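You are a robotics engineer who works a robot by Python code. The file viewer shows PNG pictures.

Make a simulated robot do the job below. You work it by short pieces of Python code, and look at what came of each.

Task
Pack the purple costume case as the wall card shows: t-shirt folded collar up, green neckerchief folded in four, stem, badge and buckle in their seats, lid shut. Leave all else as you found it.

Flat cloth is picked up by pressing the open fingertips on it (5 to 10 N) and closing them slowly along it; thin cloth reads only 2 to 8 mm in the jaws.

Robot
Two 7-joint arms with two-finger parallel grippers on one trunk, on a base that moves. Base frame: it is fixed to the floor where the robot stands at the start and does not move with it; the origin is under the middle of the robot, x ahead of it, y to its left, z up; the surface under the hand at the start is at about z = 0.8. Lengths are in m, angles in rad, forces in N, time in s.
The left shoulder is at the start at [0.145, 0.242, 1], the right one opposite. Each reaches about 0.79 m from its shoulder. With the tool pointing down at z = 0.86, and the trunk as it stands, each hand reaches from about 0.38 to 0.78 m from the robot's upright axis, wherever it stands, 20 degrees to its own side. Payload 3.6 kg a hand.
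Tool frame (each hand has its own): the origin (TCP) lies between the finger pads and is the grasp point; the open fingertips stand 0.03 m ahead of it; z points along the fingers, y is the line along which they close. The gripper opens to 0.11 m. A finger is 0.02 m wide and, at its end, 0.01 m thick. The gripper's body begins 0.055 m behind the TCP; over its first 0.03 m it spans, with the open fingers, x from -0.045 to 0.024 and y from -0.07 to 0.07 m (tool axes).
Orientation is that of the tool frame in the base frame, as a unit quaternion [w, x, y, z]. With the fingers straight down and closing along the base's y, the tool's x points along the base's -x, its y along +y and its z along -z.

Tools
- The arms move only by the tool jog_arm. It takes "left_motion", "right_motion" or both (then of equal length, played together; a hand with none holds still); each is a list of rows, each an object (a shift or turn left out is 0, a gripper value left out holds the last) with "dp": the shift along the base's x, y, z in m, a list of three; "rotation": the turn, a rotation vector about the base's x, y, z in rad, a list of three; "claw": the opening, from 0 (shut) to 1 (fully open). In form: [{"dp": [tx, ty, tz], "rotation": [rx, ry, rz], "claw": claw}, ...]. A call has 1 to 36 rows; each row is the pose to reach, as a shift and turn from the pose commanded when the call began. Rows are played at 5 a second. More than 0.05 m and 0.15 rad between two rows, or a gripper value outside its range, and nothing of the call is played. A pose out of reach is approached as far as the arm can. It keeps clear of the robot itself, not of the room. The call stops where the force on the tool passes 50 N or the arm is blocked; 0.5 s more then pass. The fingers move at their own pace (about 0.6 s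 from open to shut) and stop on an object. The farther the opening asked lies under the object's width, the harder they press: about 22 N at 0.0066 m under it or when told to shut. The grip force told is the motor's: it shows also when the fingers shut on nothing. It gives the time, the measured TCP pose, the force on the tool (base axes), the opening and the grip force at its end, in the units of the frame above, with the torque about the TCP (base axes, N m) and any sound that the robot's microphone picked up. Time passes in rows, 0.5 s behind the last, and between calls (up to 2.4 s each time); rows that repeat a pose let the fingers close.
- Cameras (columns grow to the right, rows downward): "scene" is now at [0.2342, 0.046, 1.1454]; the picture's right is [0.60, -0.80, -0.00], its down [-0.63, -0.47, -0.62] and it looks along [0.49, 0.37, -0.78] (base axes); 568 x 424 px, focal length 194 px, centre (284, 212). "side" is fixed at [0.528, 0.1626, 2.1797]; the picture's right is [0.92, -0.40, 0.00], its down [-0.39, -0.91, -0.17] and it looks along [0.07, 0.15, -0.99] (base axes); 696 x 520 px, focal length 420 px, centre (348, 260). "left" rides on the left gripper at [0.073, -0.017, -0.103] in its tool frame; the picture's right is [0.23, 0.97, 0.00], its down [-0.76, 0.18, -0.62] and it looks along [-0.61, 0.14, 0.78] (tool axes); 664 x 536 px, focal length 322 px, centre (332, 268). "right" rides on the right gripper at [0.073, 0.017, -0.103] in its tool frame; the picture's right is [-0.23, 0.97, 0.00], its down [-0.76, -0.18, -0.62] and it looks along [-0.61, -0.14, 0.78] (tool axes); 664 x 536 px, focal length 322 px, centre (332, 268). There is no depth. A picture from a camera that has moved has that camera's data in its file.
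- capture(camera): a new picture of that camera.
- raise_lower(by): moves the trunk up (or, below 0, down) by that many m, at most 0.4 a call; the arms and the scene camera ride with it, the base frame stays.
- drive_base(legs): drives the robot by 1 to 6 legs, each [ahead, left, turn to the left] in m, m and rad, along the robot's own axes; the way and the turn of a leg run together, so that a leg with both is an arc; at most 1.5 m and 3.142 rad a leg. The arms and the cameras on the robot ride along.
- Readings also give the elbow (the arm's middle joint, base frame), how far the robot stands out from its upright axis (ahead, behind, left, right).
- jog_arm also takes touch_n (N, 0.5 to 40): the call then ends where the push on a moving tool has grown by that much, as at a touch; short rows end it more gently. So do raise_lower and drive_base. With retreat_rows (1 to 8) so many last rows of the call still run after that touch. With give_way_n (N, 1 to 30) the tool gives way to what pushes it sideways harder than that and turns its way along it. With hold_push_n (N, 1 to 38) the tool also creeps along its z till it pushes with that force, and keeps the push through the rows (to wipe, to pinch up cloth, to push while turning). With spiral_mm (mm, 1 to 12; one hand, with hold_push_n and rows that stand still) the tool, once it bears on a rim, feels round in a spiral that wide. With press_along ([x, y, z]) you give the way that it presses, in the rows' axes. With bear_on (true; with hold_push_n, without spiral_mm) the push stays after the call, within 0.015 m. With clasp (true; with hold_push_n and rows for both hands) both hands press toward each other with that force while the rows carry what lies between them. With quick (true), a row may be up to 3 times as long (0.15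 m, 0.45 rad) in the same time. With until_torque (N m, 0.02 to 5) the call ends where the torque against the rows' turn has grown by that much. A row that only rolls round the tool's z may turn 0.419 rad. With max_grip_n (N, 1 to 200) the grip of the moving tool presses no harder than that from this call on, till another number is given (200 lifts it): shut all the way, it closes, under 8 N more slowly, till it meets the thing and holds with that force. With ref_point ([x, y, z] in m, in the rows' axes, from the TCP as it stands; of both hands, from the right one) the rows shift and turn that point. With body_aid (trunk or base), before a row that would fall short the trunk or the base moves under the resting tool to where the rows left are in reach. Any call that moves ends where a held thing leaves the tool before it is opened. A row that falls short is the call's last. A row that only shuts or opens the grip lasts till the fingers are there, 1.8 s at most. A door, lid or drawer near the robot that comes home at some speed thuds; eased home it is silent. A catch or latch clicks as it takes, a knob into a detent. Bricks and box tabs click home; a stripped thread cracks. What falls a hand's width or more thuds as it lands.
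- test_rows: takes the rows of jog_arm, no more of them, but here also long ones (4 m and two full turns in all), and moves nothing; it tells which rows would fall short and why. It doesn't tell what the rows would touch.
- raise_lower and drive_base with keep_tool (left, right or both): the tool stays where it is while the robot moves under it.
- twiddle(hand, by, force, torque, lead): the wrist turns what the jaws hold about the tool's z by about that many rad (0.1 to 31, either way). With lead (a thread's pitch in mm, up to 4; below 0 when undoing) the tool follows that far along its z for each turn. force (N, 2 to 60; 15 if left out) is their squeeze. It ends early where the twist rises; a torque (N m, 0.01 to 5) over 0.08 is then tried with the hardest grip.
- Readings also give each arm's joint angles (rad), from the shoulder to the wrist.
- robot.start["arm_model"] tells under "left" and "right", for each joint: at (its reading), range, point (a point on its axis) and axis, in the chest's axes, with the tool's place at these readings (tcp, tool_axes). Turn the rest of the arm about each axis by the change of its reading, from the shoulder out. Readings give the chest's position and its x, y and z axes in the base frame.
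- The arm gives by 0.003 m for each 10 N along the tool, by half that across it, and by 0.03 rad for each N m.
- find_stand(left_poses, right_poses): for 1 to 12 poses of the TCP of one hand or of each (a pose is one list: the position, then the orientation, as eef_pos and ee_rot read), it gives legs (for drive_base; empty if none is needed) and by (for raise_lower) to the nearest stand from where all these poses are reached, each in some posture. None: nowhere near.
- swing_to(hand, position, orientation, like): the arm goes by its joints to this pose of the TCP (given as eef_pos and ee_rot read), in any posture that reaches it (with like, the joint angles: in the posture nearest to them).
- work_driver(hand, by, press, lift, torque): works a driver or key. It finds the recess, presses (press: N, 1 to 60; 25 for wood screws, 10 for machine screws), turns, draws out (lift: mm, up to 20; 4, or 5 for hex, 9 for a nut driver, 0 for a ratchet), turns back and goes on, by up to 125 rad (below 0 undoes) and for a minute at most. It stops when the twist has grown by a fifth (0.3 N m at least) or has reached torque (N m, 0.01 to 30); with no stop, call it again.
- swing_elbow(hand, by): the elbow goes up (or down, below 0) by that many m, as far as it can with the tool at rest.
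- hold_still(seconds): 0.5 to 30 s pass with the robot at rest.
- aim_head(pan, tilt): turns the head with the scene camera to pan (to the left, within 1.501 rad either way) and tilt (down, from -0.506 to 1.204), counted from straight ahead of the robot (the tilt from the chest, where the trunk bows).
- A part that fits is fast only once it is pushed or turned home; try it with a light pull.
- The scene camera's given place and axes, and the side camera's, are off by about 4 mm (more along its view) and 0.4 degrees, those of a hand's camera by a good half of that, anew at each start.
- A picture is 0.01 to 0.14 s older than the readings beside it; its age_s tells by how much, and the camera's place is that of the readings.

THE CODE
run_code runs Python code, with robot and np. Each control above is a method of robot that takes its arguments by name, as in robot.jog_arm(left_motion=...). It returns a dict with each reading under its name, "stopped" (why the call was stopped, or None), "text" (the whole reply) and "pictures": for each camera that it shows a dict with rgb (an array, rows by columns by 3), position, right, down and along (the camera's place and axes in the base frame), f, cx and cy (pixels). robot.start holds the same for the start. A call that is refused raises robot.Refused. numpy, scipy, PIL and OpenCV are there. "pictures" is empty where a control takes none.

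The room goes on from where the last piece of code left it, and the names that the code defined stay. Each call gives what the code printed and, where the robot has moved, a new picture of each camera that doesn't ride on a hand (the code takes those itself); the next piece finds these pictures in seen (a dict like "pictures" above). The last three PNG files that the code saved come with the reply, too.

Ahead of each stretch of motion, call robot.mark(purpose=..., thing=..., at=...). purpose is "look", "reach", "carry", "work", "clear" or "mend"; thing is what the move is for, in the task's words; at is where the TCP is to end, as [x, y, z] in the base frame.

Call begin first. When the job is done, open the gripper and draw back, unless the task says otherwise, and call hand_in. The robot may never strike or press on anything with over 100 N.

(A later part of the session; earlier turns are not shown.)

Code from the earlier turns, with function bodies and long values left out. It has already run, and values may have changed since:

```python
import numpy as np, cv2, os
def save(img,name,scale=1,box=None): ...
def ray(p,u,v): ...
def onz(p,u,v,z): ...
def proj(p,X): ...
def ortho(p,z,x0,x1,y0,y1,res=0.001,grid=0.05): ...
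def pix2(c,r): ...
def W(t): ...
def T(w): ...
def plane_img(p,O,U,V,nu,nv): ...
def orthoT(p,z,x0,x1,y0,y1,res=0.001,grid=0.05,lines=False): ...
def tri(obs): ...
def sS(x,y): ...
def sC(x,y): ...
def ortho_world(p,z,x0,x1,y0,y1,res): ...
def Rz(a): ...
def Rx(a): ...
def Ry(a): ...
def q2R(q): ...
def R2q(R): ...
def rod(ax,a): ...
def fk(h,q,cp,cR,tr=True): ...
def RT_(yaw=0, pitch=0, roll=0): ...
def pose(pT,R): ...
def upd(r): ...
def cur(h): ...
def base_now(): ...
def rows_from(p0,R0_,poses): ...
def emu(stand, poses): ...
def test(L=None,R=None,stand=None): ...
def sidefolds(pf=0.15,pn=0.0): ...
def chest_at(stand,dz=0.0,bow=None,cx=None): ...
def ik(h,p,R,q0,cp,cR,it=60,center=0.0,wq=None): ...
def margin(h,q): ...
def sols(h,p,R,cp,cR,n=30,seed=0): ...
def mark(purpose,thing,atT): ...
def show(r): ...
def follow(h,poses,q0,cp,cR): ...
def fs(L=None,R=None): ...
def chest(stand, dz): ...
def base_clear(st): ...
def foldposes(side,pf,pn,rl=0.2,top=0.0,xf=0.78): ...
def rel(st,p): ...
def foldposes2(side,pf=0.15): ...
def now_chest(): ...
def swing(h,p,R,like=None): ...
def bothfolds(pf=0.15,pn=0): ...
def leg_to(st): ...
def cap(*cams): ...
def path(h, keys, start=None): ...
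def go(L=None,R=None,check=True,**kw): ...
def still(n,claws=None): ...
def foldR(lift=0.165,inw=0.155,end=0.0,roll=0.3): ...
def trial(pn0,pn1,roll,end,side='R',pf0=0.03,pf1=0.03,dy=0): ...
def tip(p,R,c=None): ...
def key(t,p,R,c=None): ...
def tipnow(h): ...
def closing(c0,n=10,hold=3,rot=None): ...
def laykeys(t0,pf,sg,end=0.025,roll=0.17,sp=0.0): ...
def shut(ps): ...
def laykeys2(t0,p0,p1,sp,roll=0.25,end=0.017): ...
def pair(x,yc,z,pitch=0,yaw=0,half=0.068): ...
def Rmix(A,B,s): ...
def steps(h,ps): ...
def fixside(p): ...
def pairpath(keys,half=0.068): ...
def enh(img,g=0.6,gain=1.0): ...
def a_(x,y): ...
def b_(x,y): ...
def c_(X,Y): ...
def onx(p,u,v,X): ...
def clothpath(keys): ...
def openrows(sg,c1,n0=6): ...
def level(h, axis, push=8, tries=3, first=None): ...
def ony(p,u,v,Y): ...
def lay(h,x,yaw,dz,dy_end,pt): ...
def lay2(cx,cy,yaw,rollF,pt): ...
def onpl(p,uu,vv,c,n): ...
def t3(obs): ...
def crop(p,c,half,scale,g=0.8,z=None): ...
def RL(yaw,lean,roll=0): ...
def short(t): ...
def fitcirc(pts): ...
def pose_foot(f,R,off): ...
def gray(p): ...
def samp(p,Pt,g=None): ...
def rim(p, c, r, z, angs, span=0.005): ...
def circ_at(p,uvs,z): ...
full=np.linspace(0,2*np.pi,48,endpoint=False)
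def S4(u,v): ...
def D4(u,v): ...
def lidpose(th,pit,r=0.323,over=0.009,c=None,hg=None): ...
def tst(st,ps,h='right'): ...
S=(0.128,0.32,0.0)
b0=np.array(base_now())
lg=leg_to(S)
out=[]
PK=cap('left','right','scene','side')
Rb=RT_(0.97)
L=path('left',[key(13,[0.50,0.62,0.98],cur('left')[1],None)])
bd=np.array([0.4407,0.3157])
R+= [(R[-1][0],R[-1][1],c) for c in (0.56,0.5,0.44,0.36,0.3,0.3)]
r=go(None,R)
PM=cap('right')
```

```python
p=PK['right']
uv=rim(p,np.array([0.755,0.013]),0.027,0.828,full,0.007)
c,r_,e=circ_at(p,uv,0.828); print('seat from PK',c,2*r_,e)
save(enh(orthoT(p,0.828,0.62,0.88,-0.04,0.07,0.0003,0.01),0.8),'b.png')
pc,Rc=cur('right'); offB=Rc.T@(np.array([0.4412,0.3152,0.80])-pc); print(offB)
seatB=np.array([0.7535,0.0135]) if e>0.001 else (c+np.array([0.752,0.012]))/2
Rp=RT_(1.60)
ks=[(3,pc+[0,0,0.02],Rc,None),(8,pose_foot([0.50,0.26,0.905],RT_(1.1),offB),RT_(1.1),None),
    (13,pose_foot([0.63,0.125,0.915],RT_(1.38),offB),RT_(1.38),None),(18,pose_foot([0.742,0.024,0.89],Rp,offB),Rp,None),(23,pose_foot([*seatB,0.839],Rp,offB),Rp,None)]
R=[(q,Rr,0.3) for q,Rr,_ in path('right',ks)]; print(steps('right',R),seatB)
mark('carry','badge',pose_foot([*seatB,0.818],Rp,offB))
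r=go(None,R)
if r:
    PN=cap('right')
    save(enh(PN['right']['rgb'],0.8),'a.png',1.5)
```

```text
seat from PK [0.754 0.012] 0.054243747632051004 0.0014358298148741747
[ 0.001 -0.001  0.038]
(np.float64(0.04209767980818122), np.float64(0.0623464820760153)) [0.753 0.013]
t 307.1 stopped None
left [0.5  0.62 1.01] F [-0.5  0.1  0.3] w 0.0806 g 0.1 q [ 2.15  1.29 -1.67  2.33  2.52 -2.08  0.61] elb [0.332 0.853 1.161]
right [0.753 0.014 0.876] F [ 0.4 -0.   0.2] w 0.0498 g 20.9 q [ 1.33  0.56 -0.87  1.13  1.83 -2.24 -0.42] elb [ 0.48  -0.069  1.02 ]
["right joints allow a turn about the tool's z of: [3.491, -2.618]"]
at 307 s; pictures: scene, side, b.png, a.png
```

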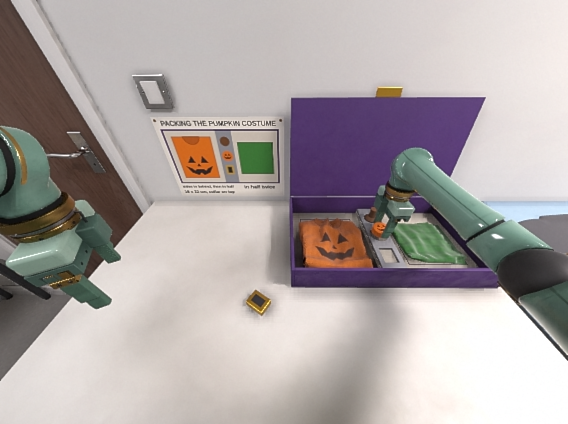

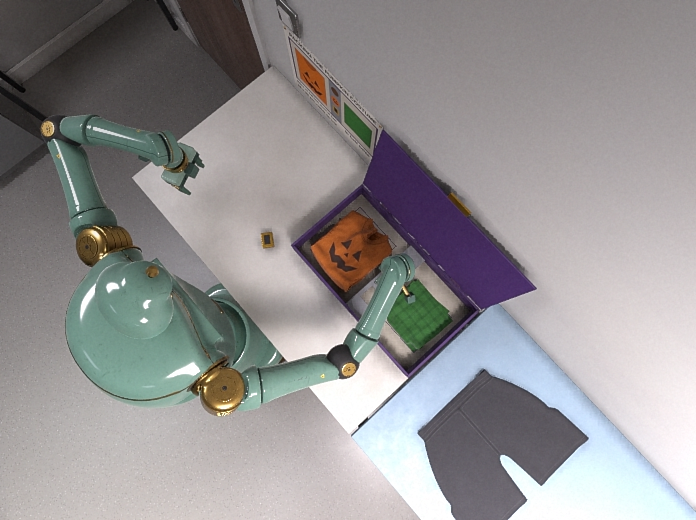

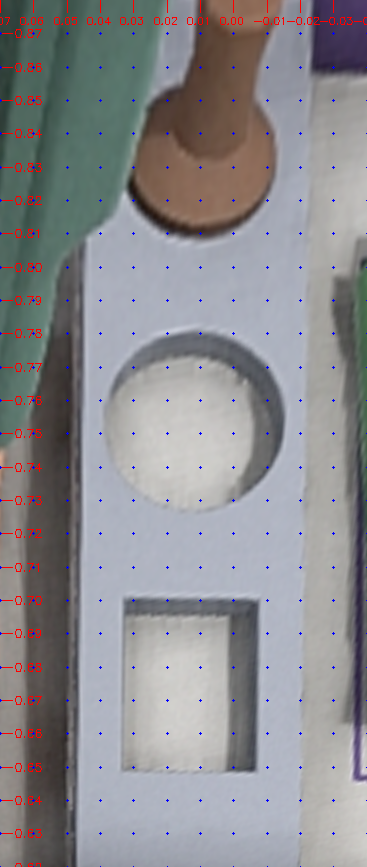

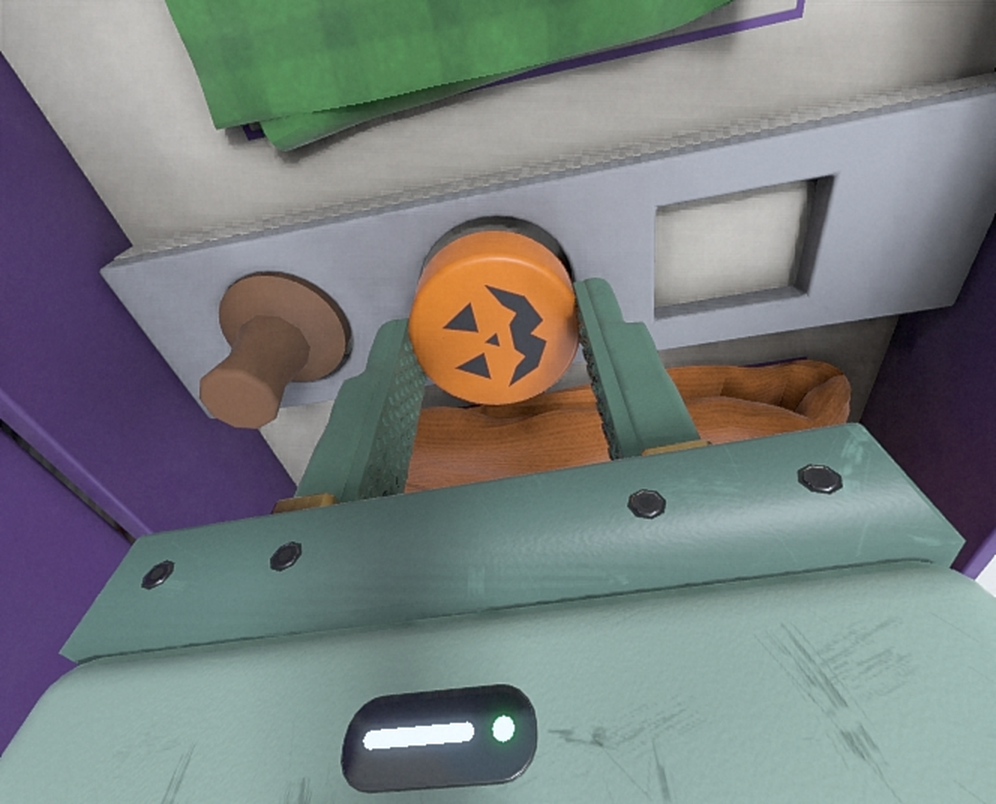

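```python
p=PN['right']; pc,Rc=cur('right'); print('badge bottom',np.round(pc+Rc@offB,4).tolist(),T(p['position']))
cs=[(656,207),(835,175),(808,294),(654,316)]
uv=rim(p,np.array([0.753,0.013]),0.027,0.828,np.linspace(-np.pi/2-0.9,-np.pi/2+0.9,24),0.004)
for z in (0.824,0.826,0.828,0.830):
    q=np.array([T(onz(p,u/1.5-0.17,v/1.5-0.17,z)) for u,v in cs]); c,r_,e=circ_at(p,uv,z)
    print(z,'rect c',q.mean(0).round(4).tolist(),'size',np.round([(q[0,0]+q[3,0]-q[1,0]-q[2,0])/2,(q[2,1]+q[3,1]-q[0,1]-q[1,1])/2],4).tolist(),'circle',c.round(4).tolist(),round(2*r_,4),round(e,4))
zb=(pc+Rc@offB)[2]
save(np.hstack([enh(orthoT(p,z,0.635,0.86,-0.03,0.06,0.0002,0.005),0.8) for z in (0.828,zb+0.017)]),'a.png')
```

```text
badge bottom [0.7533, 0.0133, 0.8386] [ 0.739 -0.059  0.979]
0.824 rect c [0.6727, 0.0161, 0.824] size [0.0529, 0.0392] circle [0.7536, 0.0164] 0.0567 0.0002
0.826 rect c [0.6736, 0.0151, 0.826] size [0.0522, 0.0387] circle [0.7534, 0.0155] 0.056 0.0002
0.828 rect c [0.6744, 0.0142, 0.828] size [0.0515, 0.0381] circle [0.7532, 0.0145] 0.0552 0.0002
0.83 rect c [0.6753, 0.0132, 0.83] size [0.0508, 0.0376] circle [0.753, 0.0135] 0.0545 0.0002
at 307 s; pictures: a.png
```

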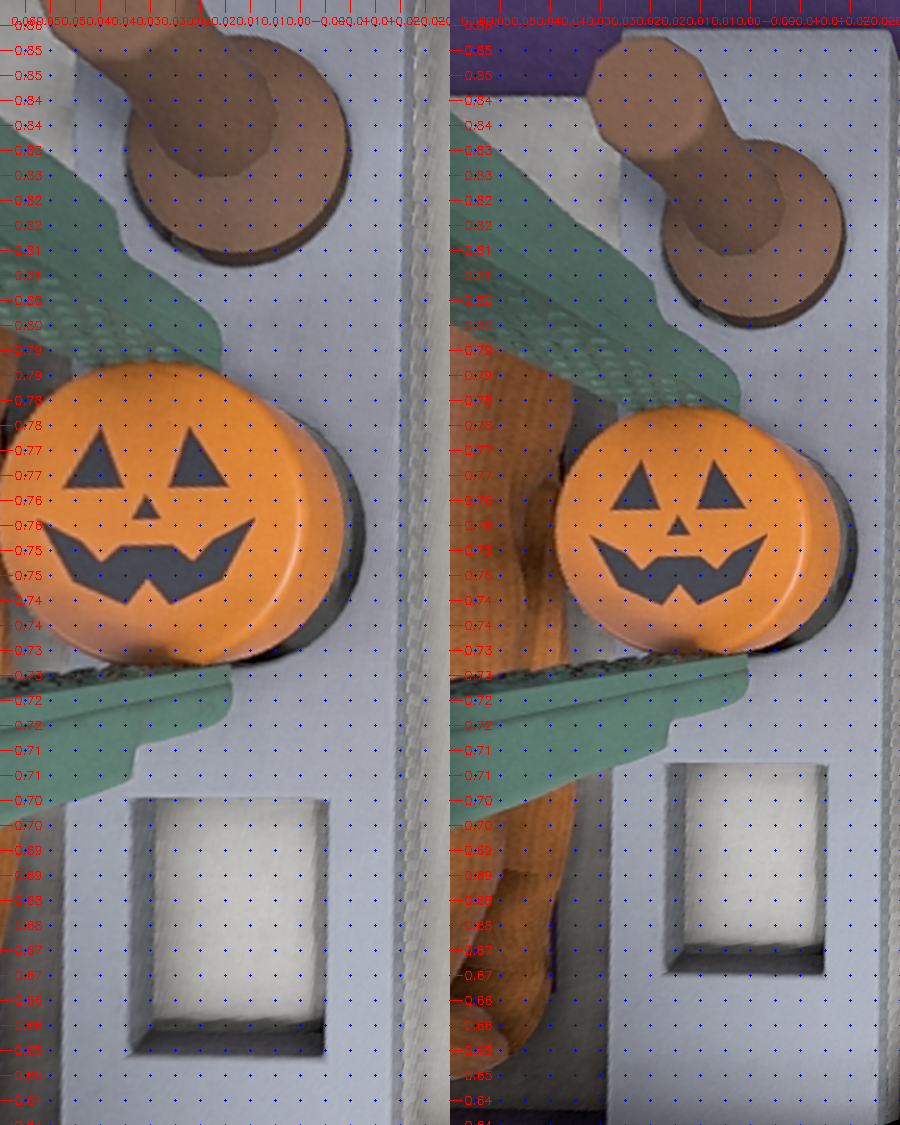

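```python
pc,Rc=cur('right'); d=np.array([-0.0002,0.0,0])
R=[(pc+d+[0,0,-dz],Rc,0.3) for dz in (0.003,0.007,0.01,0.013,0.016,0.019,0.022,0.024,0.026)]
r=go(None,R,touch_n=5)
pc2,Rc2=cur('right'); print('bottom',np.round(pc2+Rc2@offB,4).tolist())
PO=cap('right'); save(enh(PO['right']['rgb'],0.8),'a.png',1.5)
```

```text
t 309.4 stopped stopped in row 9 (right hand): the force on the tool changed by as much as was asked; the commanded pose now lies on the row's line, as far along as the tool got
left [0.499 0.62  1.01 ] F [-0.4 -0.1  0.2] w 0.0806 g 0.1 q [ 2.15  1.29 -1.67  2.33  2.52 -2.08  0.61] elb [0.332 0.853 1.161]
right [0.753 0.014 0.857] F [ 0.2 -0.4  2.2] w 0.0498 g 20.4 q [ 1.3   0.54 -0.87  1.11  1.78 -2.18 -0.47] elb [ 0.478 -0.066  1.011]
["right joints allow a turn about the tool's z of: [3.491, -2.443]", "stopped in row 9 (right hand): the force on the tool changed by as much as was asked; the commanded pose now lies on the row's line, as far along as the tool got"]
bottom [0.7535, 0.013, 0.8191]
at 309 s; pictures: scene, side, a.png
```

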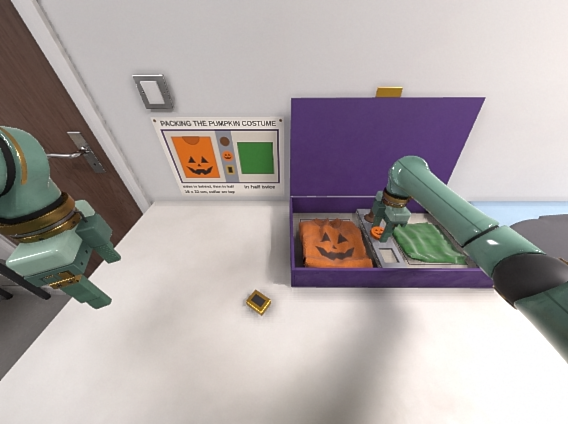

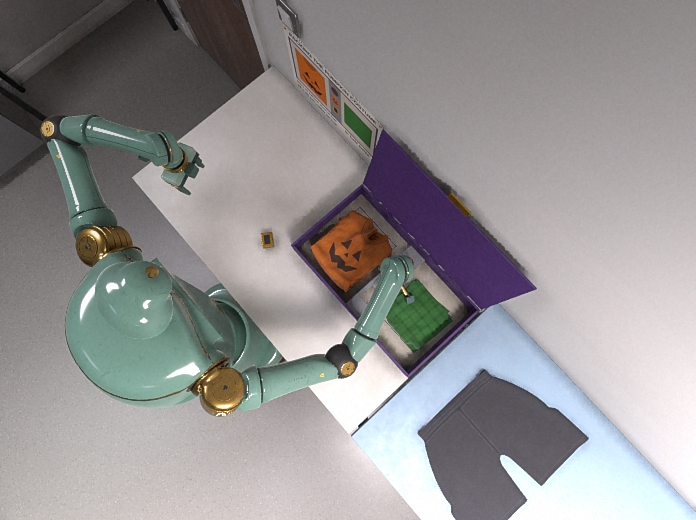

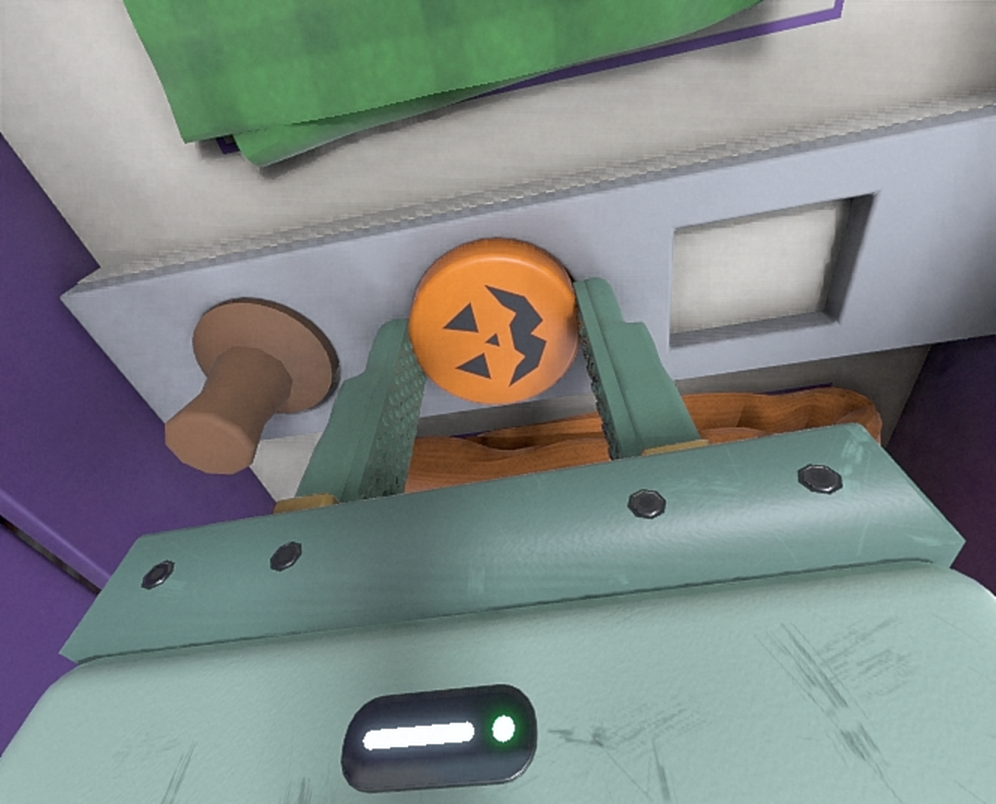

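```python
pc,Rc=cur('right'); tp=tipnow('right')
mark('clear','badge',tp+[0,0,0.09])
R=[(pc,Rc,0.5),(pc,Rc,0.57)]
Rk=RT_(0.98); bk=np.array([0.547,0.381])
R2=path('right',[key(4,tp+[-0.003,0.003,0.055],Rc,0.58),key(9,[0.68,0.14,0.93],RT_(1.38),0.6),key(14,[0.57,0.34,0.92],RT_(1.05),0.6),key(19,[*bk,0.862],Rk,0.6)])
R+=[(p,Rr,max(c,0.57)) for p,Rr,c in R2]; print(steps('right',R))
r=go(None,R[:6]) if False else None
mark('reach','buckle',[*bk,0.838])
r=go(None,R)
if r:
    PP=cap('right','scene')
    save(enh(PP['right']['rgb'],0.8),'a.png',1.5)
    save(np.hstack([enh(orthoT(PP['right'],z,0.505,0.59,0.335,0.425,0.00015,0.005),0.8) for z in (0.80,0.817)]),'b.png')
```

```text
(np.float64(0.05546977811041187), np.float64(0.0793464671098762))
Traceback (most recent call last):
  File "code109", line 9, in <module>
    r=go(None,R)
  File "code21", line 24, in go
    r=robot.jog_arm(**mo,**kw); show(r)
Refused: row 13 steps farther than a row can; nothing moved
at 309 s; pictures: scene, side
```

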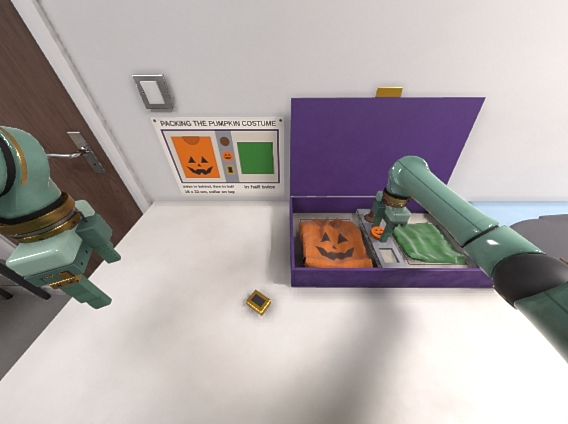

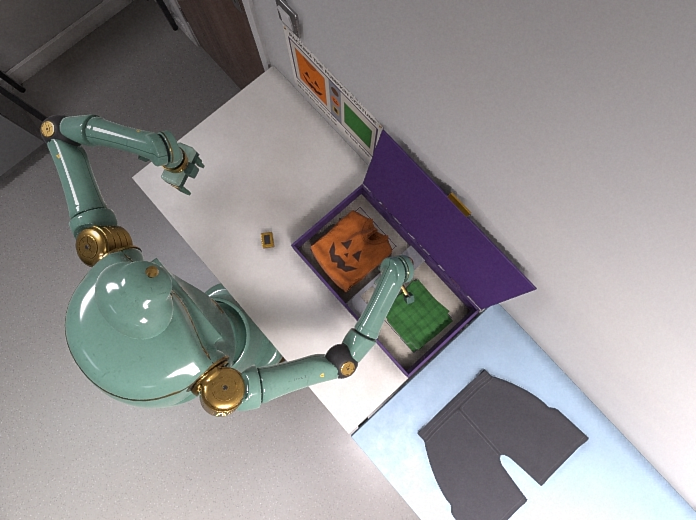

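```python
pc,Rc=cur('right'); tp=tipnow('right')
R=[(pc,Rc,0.5),(pc,Rc,0.57)]
R2=path('right',[key(4,tp+[-0.003,0.003,0.055],Rc,0.58),key(9,[0.685,0.13,0.93],RT_(1.4),0.6),key(16,[0.57,0.345,0.92],RT_(1.05),0.6),key(21,[*bk,0.862],Rk,0.6)])
R+=[(p,Rr,max(c,0.57)) for p,Rr,c in R2]; print(steps('right',R))
mark('reach','buckle',[*bk,0.838])
r=go(None,R)
if r:
    PP=cap('right','scene')
    save(enh(PP['right']['rgb'],0.8),'a.png',1.5)
    save(np.hstack([enh(orthoT(PP['right'],z,0.505,0.59,0.335,0.425,0.00015,0.005),0.8) for z in (0.80,0.817)]),'b.png')
```

```text
(np.float64(0.04211394622511724), np.float64(0.05962015701720239))
t 315.2 stopped None
left [0.5  0.62 1.01] F [-0.3 -0.1 -0.1] w 0.0806 g 0.2 q [ 2.14  1.29 -1.67  2.33  2.52 -2.08  0.61] elb [0.332 0.853 1.162]
right [0.547 0.381 0.891] F [ 0.8 -0.6  1. ] w 0.0658 g 0.0 q [ 1.58  0.04 -1.51  1.67  2.06 -2.03  1.31] elb [0.529 0.094 1.066]
["right joints allow a turn about the tool's z of: [2.618, -4.712]"]
at 315 s; pictures: scene, side, a.png, b.png
```

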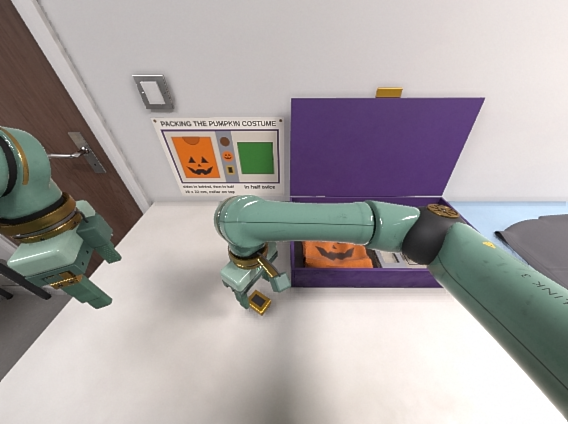

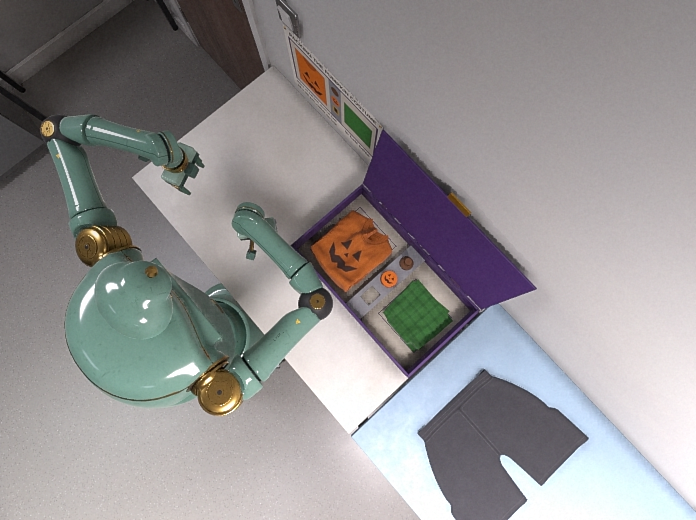

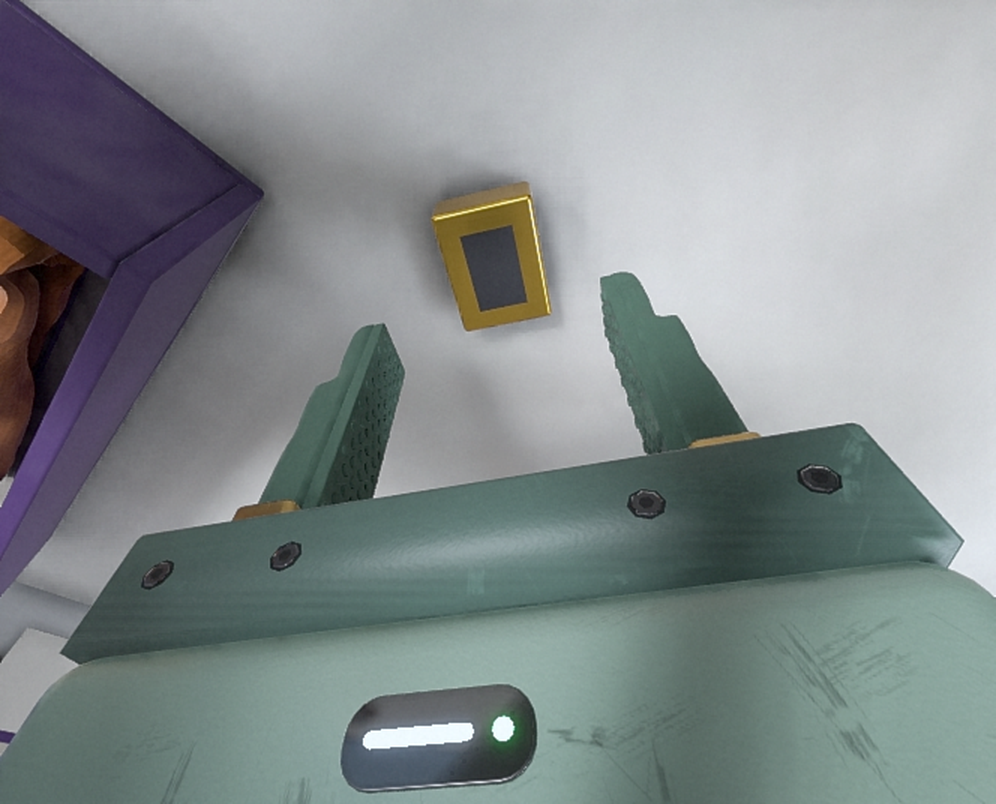

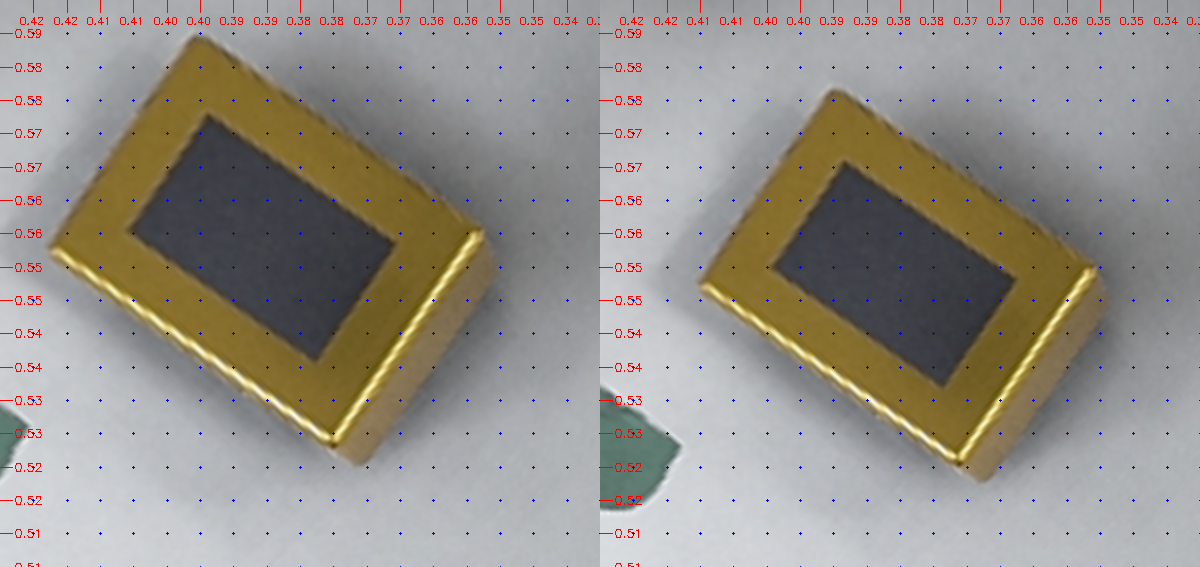

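```python
bk=np.array([0.5489,0.381]); Rk=RT_(0.964)
R=path('right',[key(3,[*bk,0.836],Rk,0.56),key(7,[*bk,0.808],Rk,0.5)])
R+= [(R[-1][0],R[-1][1],c) for c in (0.44,0.38,0.32,0.24,0.18,0.18)]
r=go(None,R)
PQ=cap('right')
save(enh(PQ['right']['rgb'],0.8),'a.png',1.5)
save(np.hstack([enh(orthoT(PQ['right'],z,0.505,0.59,0.335,0.425,0.00015,0.005),0.8) for z in (0.80,0.817)]),'b.png')
```

```text
t 318.7 stopped None
left [0.499 0.62  1.01 ] F [-0.3  0.1  0.1] w 0.0806 g 0.0 q [ 2.15  1.29 -1.67  2.33  2.52 -2.08  0.62] elb [0.332 0.853 1.16 ]
right [0.548 0.381 0.839] F [ 0.2 -0.8  1.7] w 0.037 g 21.2 q [ 1.46  0.04 -1.52  1.63  1.9  -1.98  1.25] elb [0.52  0.093 1.024]
['left_mean force: [-0.39, -0.08, 0.03]', 'right_mean force: [0.61, -0.51, 1.16]', "right joints allow a turn about the tool's z of: [1.92, -4.538]"]
at 319 s; pictures: scene, side, a.png, b.png
```

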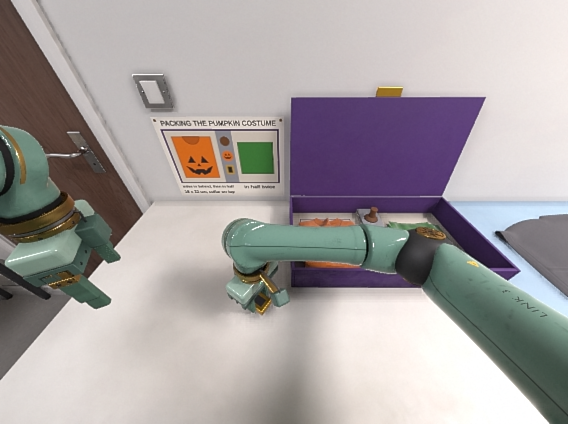

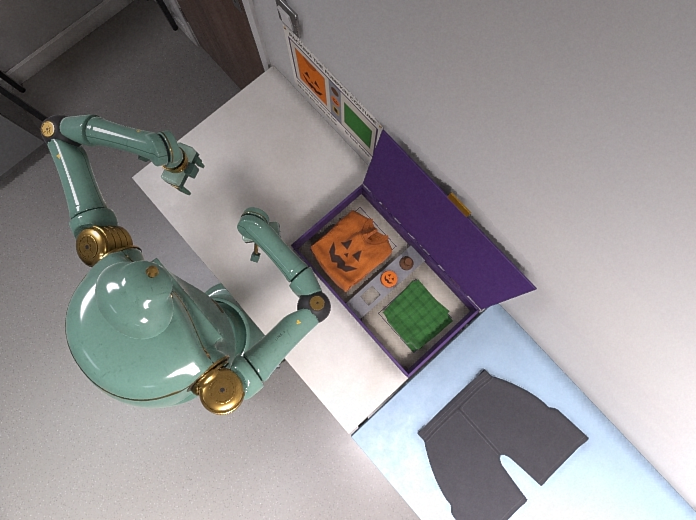

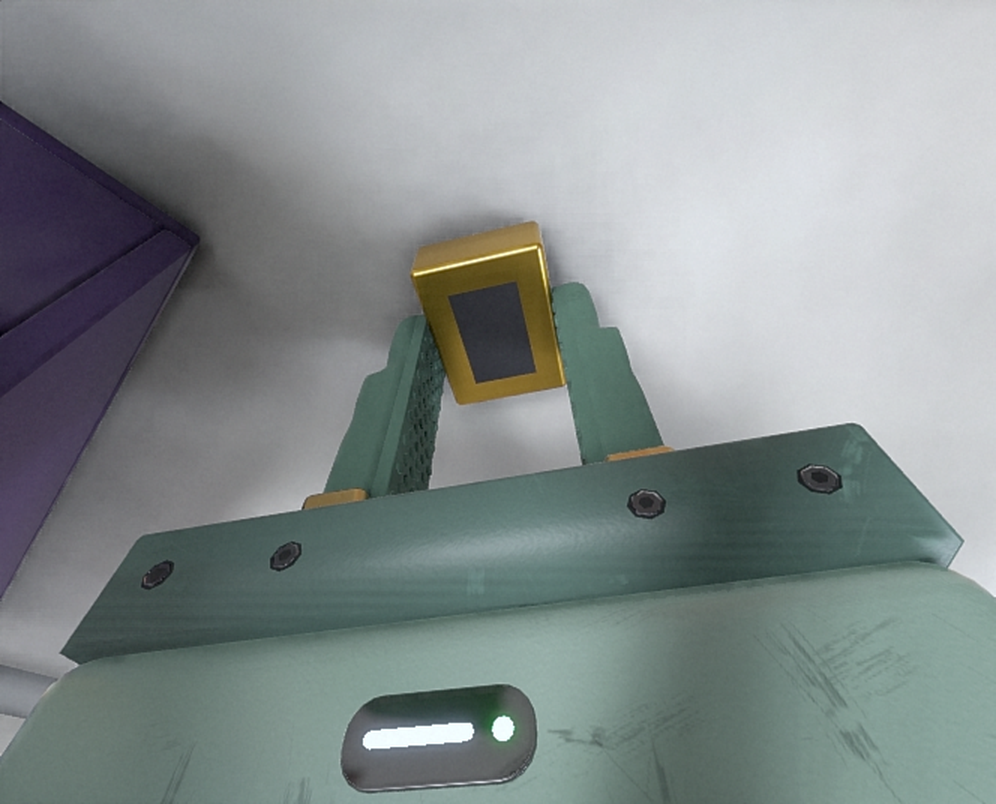

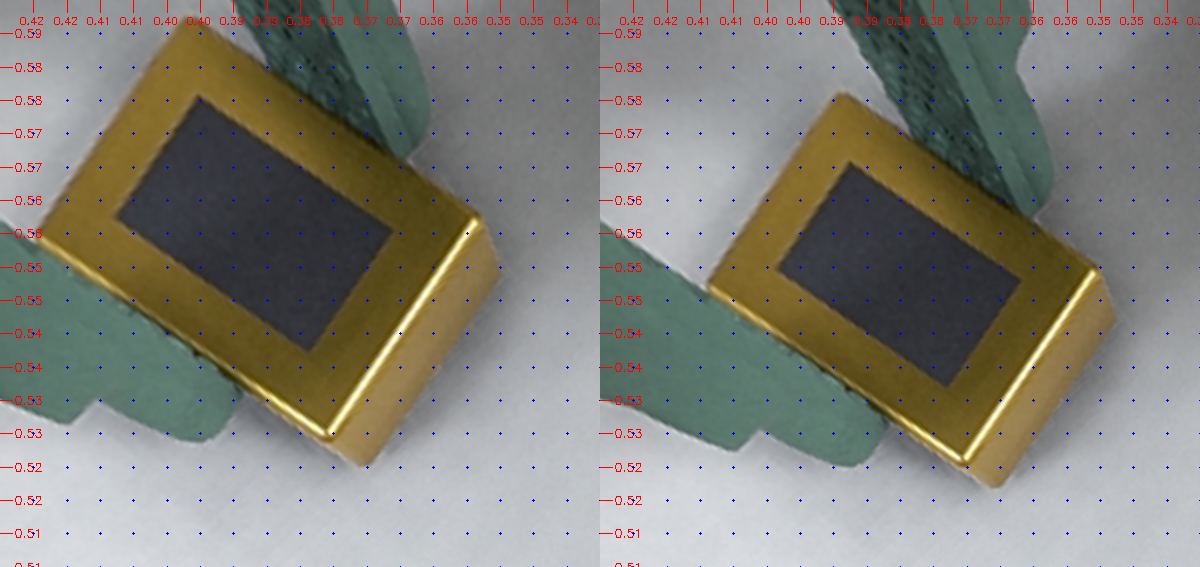

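```python
pc,Rc=cur('right'); offK=Rc.T@(np.array([0.5488,0.3802,0.80])-pc); print(offK)
seatK=np.array([0.6745,0.0135]); Rp=RT_(-0.01)
ks=[(3,pc+[0,0,0.022],Rc,None),(7,pose_foot([0.555,0.36,0.895],RT_(0.9),offK),RT_(0.9),None),
    (13,pose_foot([0.62,0.18,0.915],RT_(0.42),offK),RT_(0.42),None),(19,pose_foot([0.670,0.025,0.89],Rp,offK),Rp,None),(24,pose_foot([*seatK,0.839],Rp,offK),Rp,None)]
R=[(q,Rr,0.18) for q,Rr,_ in path('right',ks)]; print(steps('right',R)); print([(q+Rr@offK).round(3).tolist() for q,Rr,c in R[4:12]])
mark('carry','buckle',pose_foot([*seatK,0.819],Rp,offK))
r=go(None,R)
if r:
    PR=cap('right'); p=PR['right']
    pc,Rc=cur('right'); zb=(pc+Rc@offK)[2]; print(np.round(pc+Rc@offK,4).tolist())
    save(enh(p['rgb'],0.8),'a.png',1.5)
    save(np.hstack([enh(orthoT(p,z,0.63,0.79,-0.03,0.06,0.00015,0.005),0.8) for z in (0.828,zb+0.017)]),'b.png')
```

```text
[ 0.001 -0.001  0.039]
(np.float64(0.0395193356382252), np.float64(0.09661344400596598))
[[0.551, 0.374, 0.861], [0.553, 0.368, 0.882], [0.555, 0.36, 0.895], [0.56, 0.345, 0.901], [0.57, 0.318, 0.905], [0.582, 0.285, 0.909], [0.596, 0.248, 0.912], [0.609, 0.211, 0.914]]
t 323.9 stopped None
left [0.5  0.62 1.01] F [-0.3 -0.1  0.3] w 0.0806 g 0.1 q [ 2.14  1.29 -1.67  2.33  2.52 -2.08  0.61] elb [0.332 0.853 1.162]
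right [0.675 0.014 0.878] F [ 0.5 -0.5  0.2] w 0.037 g 21.8 q [ 1.54  0.89 -1.4   1.6   2.02 -1.89  1.31] elb [ 0.435 -0.148  1.077]
["right joints allow a turn about the tool's z of: [1.745, -4.712]"]
[0.6743, 0.0134, 0.8388]
at 324 s; pictures: scene, side, a.png, b.png
```

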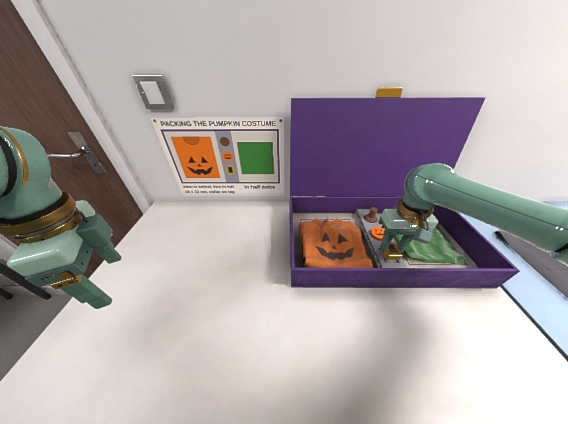

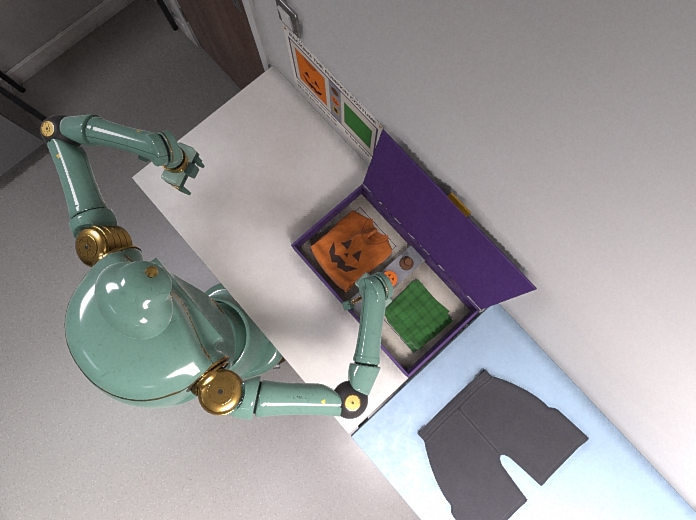

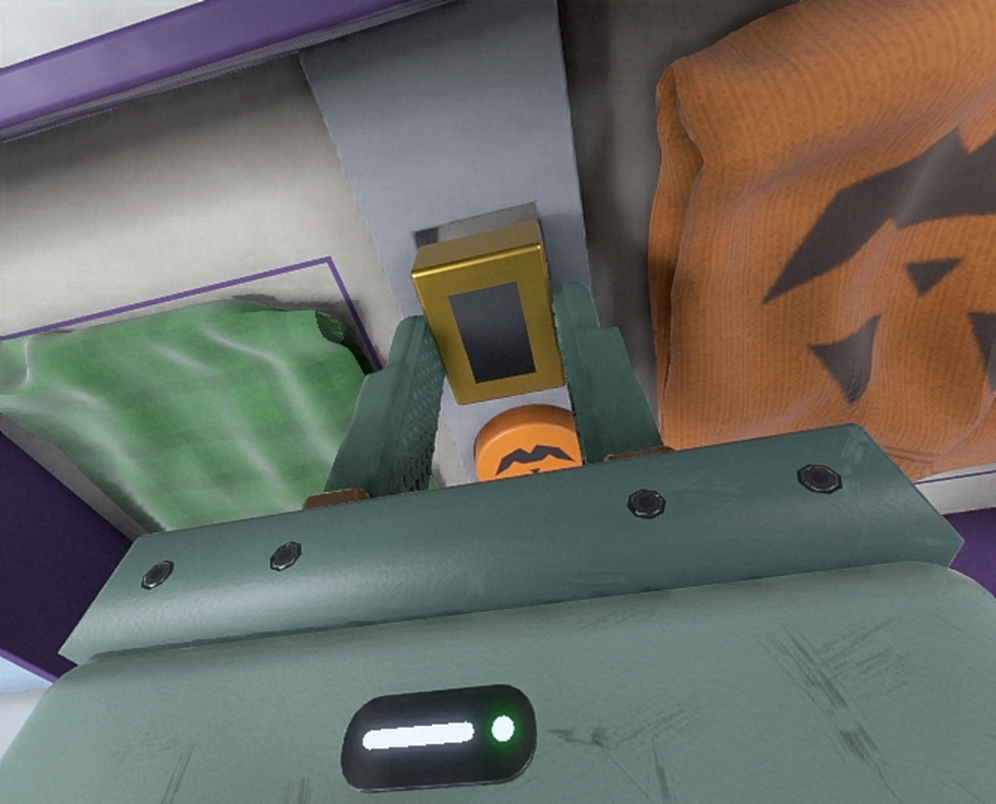

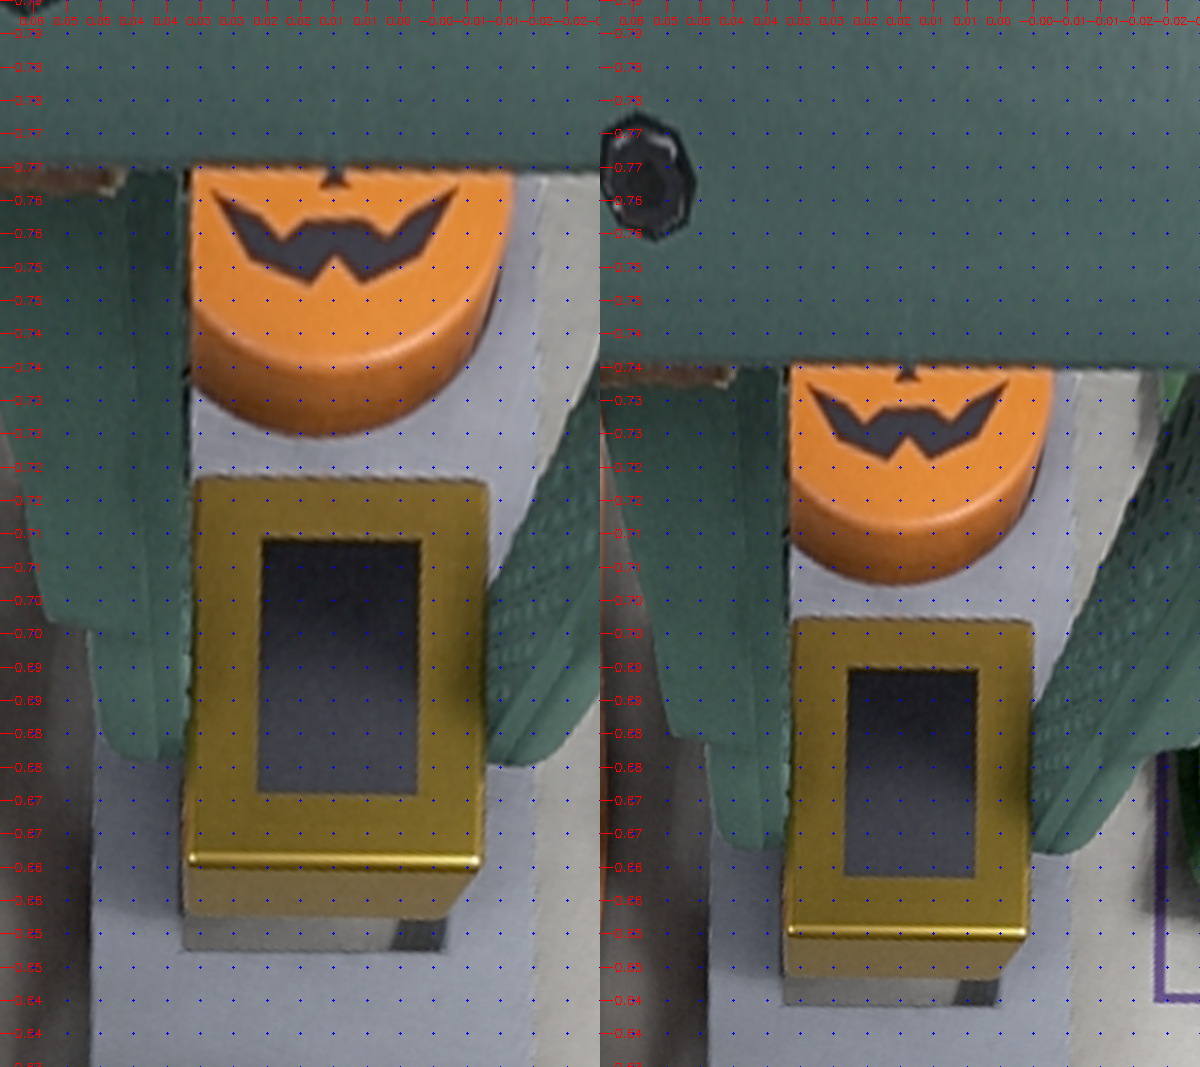

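```python
pc,Rc=cur('right'); d=np.array([-0.0008,-0.001,0])
R=[(pc+d+[0,0,-dz],Rc,0.18) for dz in (0.003,0.007,0.01,0.013,0.016,0.019,0.022,0.024,0.026)]
r=go(None,R,touch_n=5)
pc2,Rc2=cur('right'); print('bottom',np.round(pc2+Rc2@offK,4).tolist())
PS=cap('right'); save(enh(PS['right']['rgb'],0.8),'a.png',1.5)
```

```text
t 326.1 stopped stopped in row 8 (right hand): the force on the tool changed by as much as was asked; the commanded pose now lies on the row's line, as far along as the tool got
left [0.499 0.62  1.01 ] F [-0.5 -0.2  0.2] w 0.0806 g 0.1 q [ 2.14  1.29 -1.67  2.33  2.52 -2.08  0.61] elb [0.332 0.853 1.162]
right [0.675 0.013 0.859] F [ 0.8 -0.7  2.6] w 0.037 g 22.2 q [ 1.5   0.88 -1.4   1.59  1.97 -1.84  1.28] elb [ 0.433 -0.146  1.068]
["right joints allow a turn about the tool's z of: [1.745, -4.712]", "stopped in row 8 (right hand): the force on the tool changed by as much as was asked; the commanded pose now lies on the row's line, as far along as the tool got"]
bottom [0.6741, 0.0123, 0.82]
at 326 s; pictures: scene, side, a.png
```

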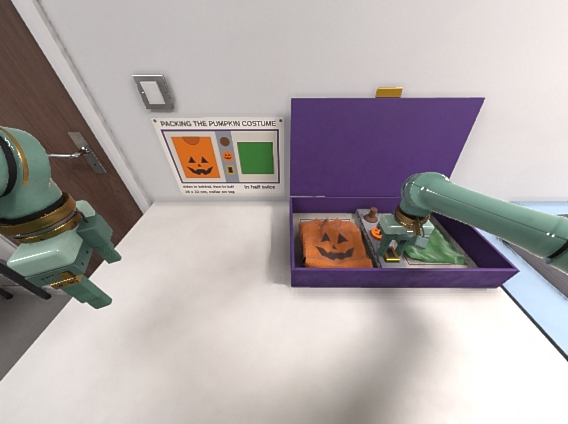

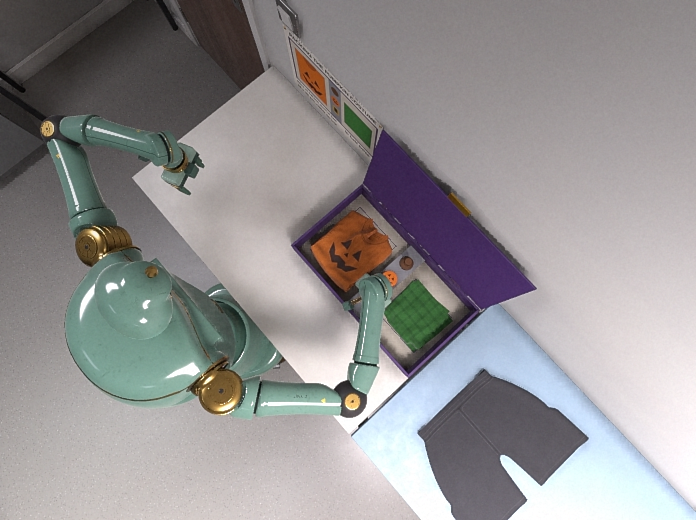

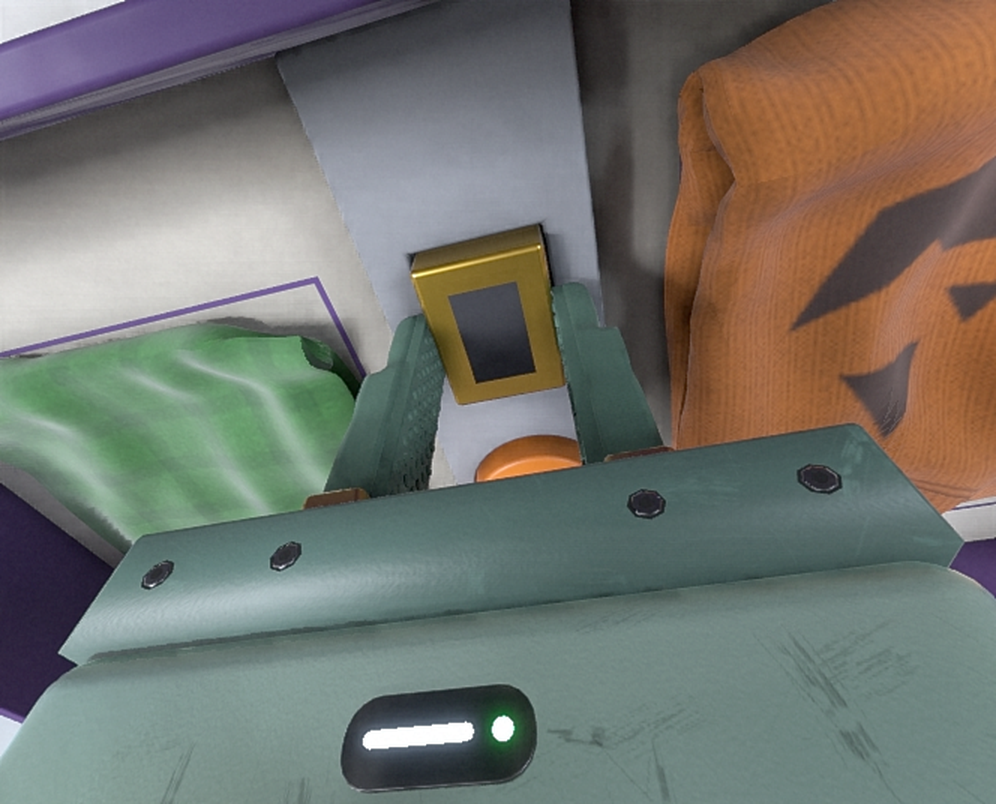

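```python
pc,Rc=cur('right'); tp=tipnow('right')
R=[(pc,Rc,0.39),(pc,Rc,0.46)]
R2=path('right',[key(4,tp+[0,0,0.06],Rc,0.48),key(13,[0.80,0.024,1.10],RT_(0,0.35),0.9)])
R+=[(p,Rr,max(c,0.46)) for p,Rr,c in R2]; print(steps('right',R))
mark('clear','buckle',R[-1][0])
r=go(None,R)
if r:
    PT=cap('right','scene','side')
    save(enh(PT['right']['rgb'],0.8),'a.png',1.8)
    save(np.hstack([enh(orthoT(fixside(PT['side']),0.83,0.56,0.92,-0.27,0.32,0.0005,0.05),0.8)]),'b.png')
```

```text
(np.float64(0.03412022155384938), np.float64(0.054616655029071405))
t 330.0 stopped None
left [0.5  0.62 1.01] F [-0.8 -0.5  0.1] w 0.0806 g 0.1 q [ 2.14  1.29 -1.67  2.33  2.52 -2.08  0.61] elb [0.332 0.853 1.162]
right [0.789 0.025 1.128] F [ 0.6 -0.6  0.3] w 0.0986 g 0.0 q [ 1.98  0.62 -1.28  1.14  2.09 -2.1   1.2 ] elb [ 0.484 -0.083  1.186]
["right joints allow a turn about the tool's z of: [1.92, -4.538]"]
at 330 s; pictures: scene, side, a.png, b.png
```

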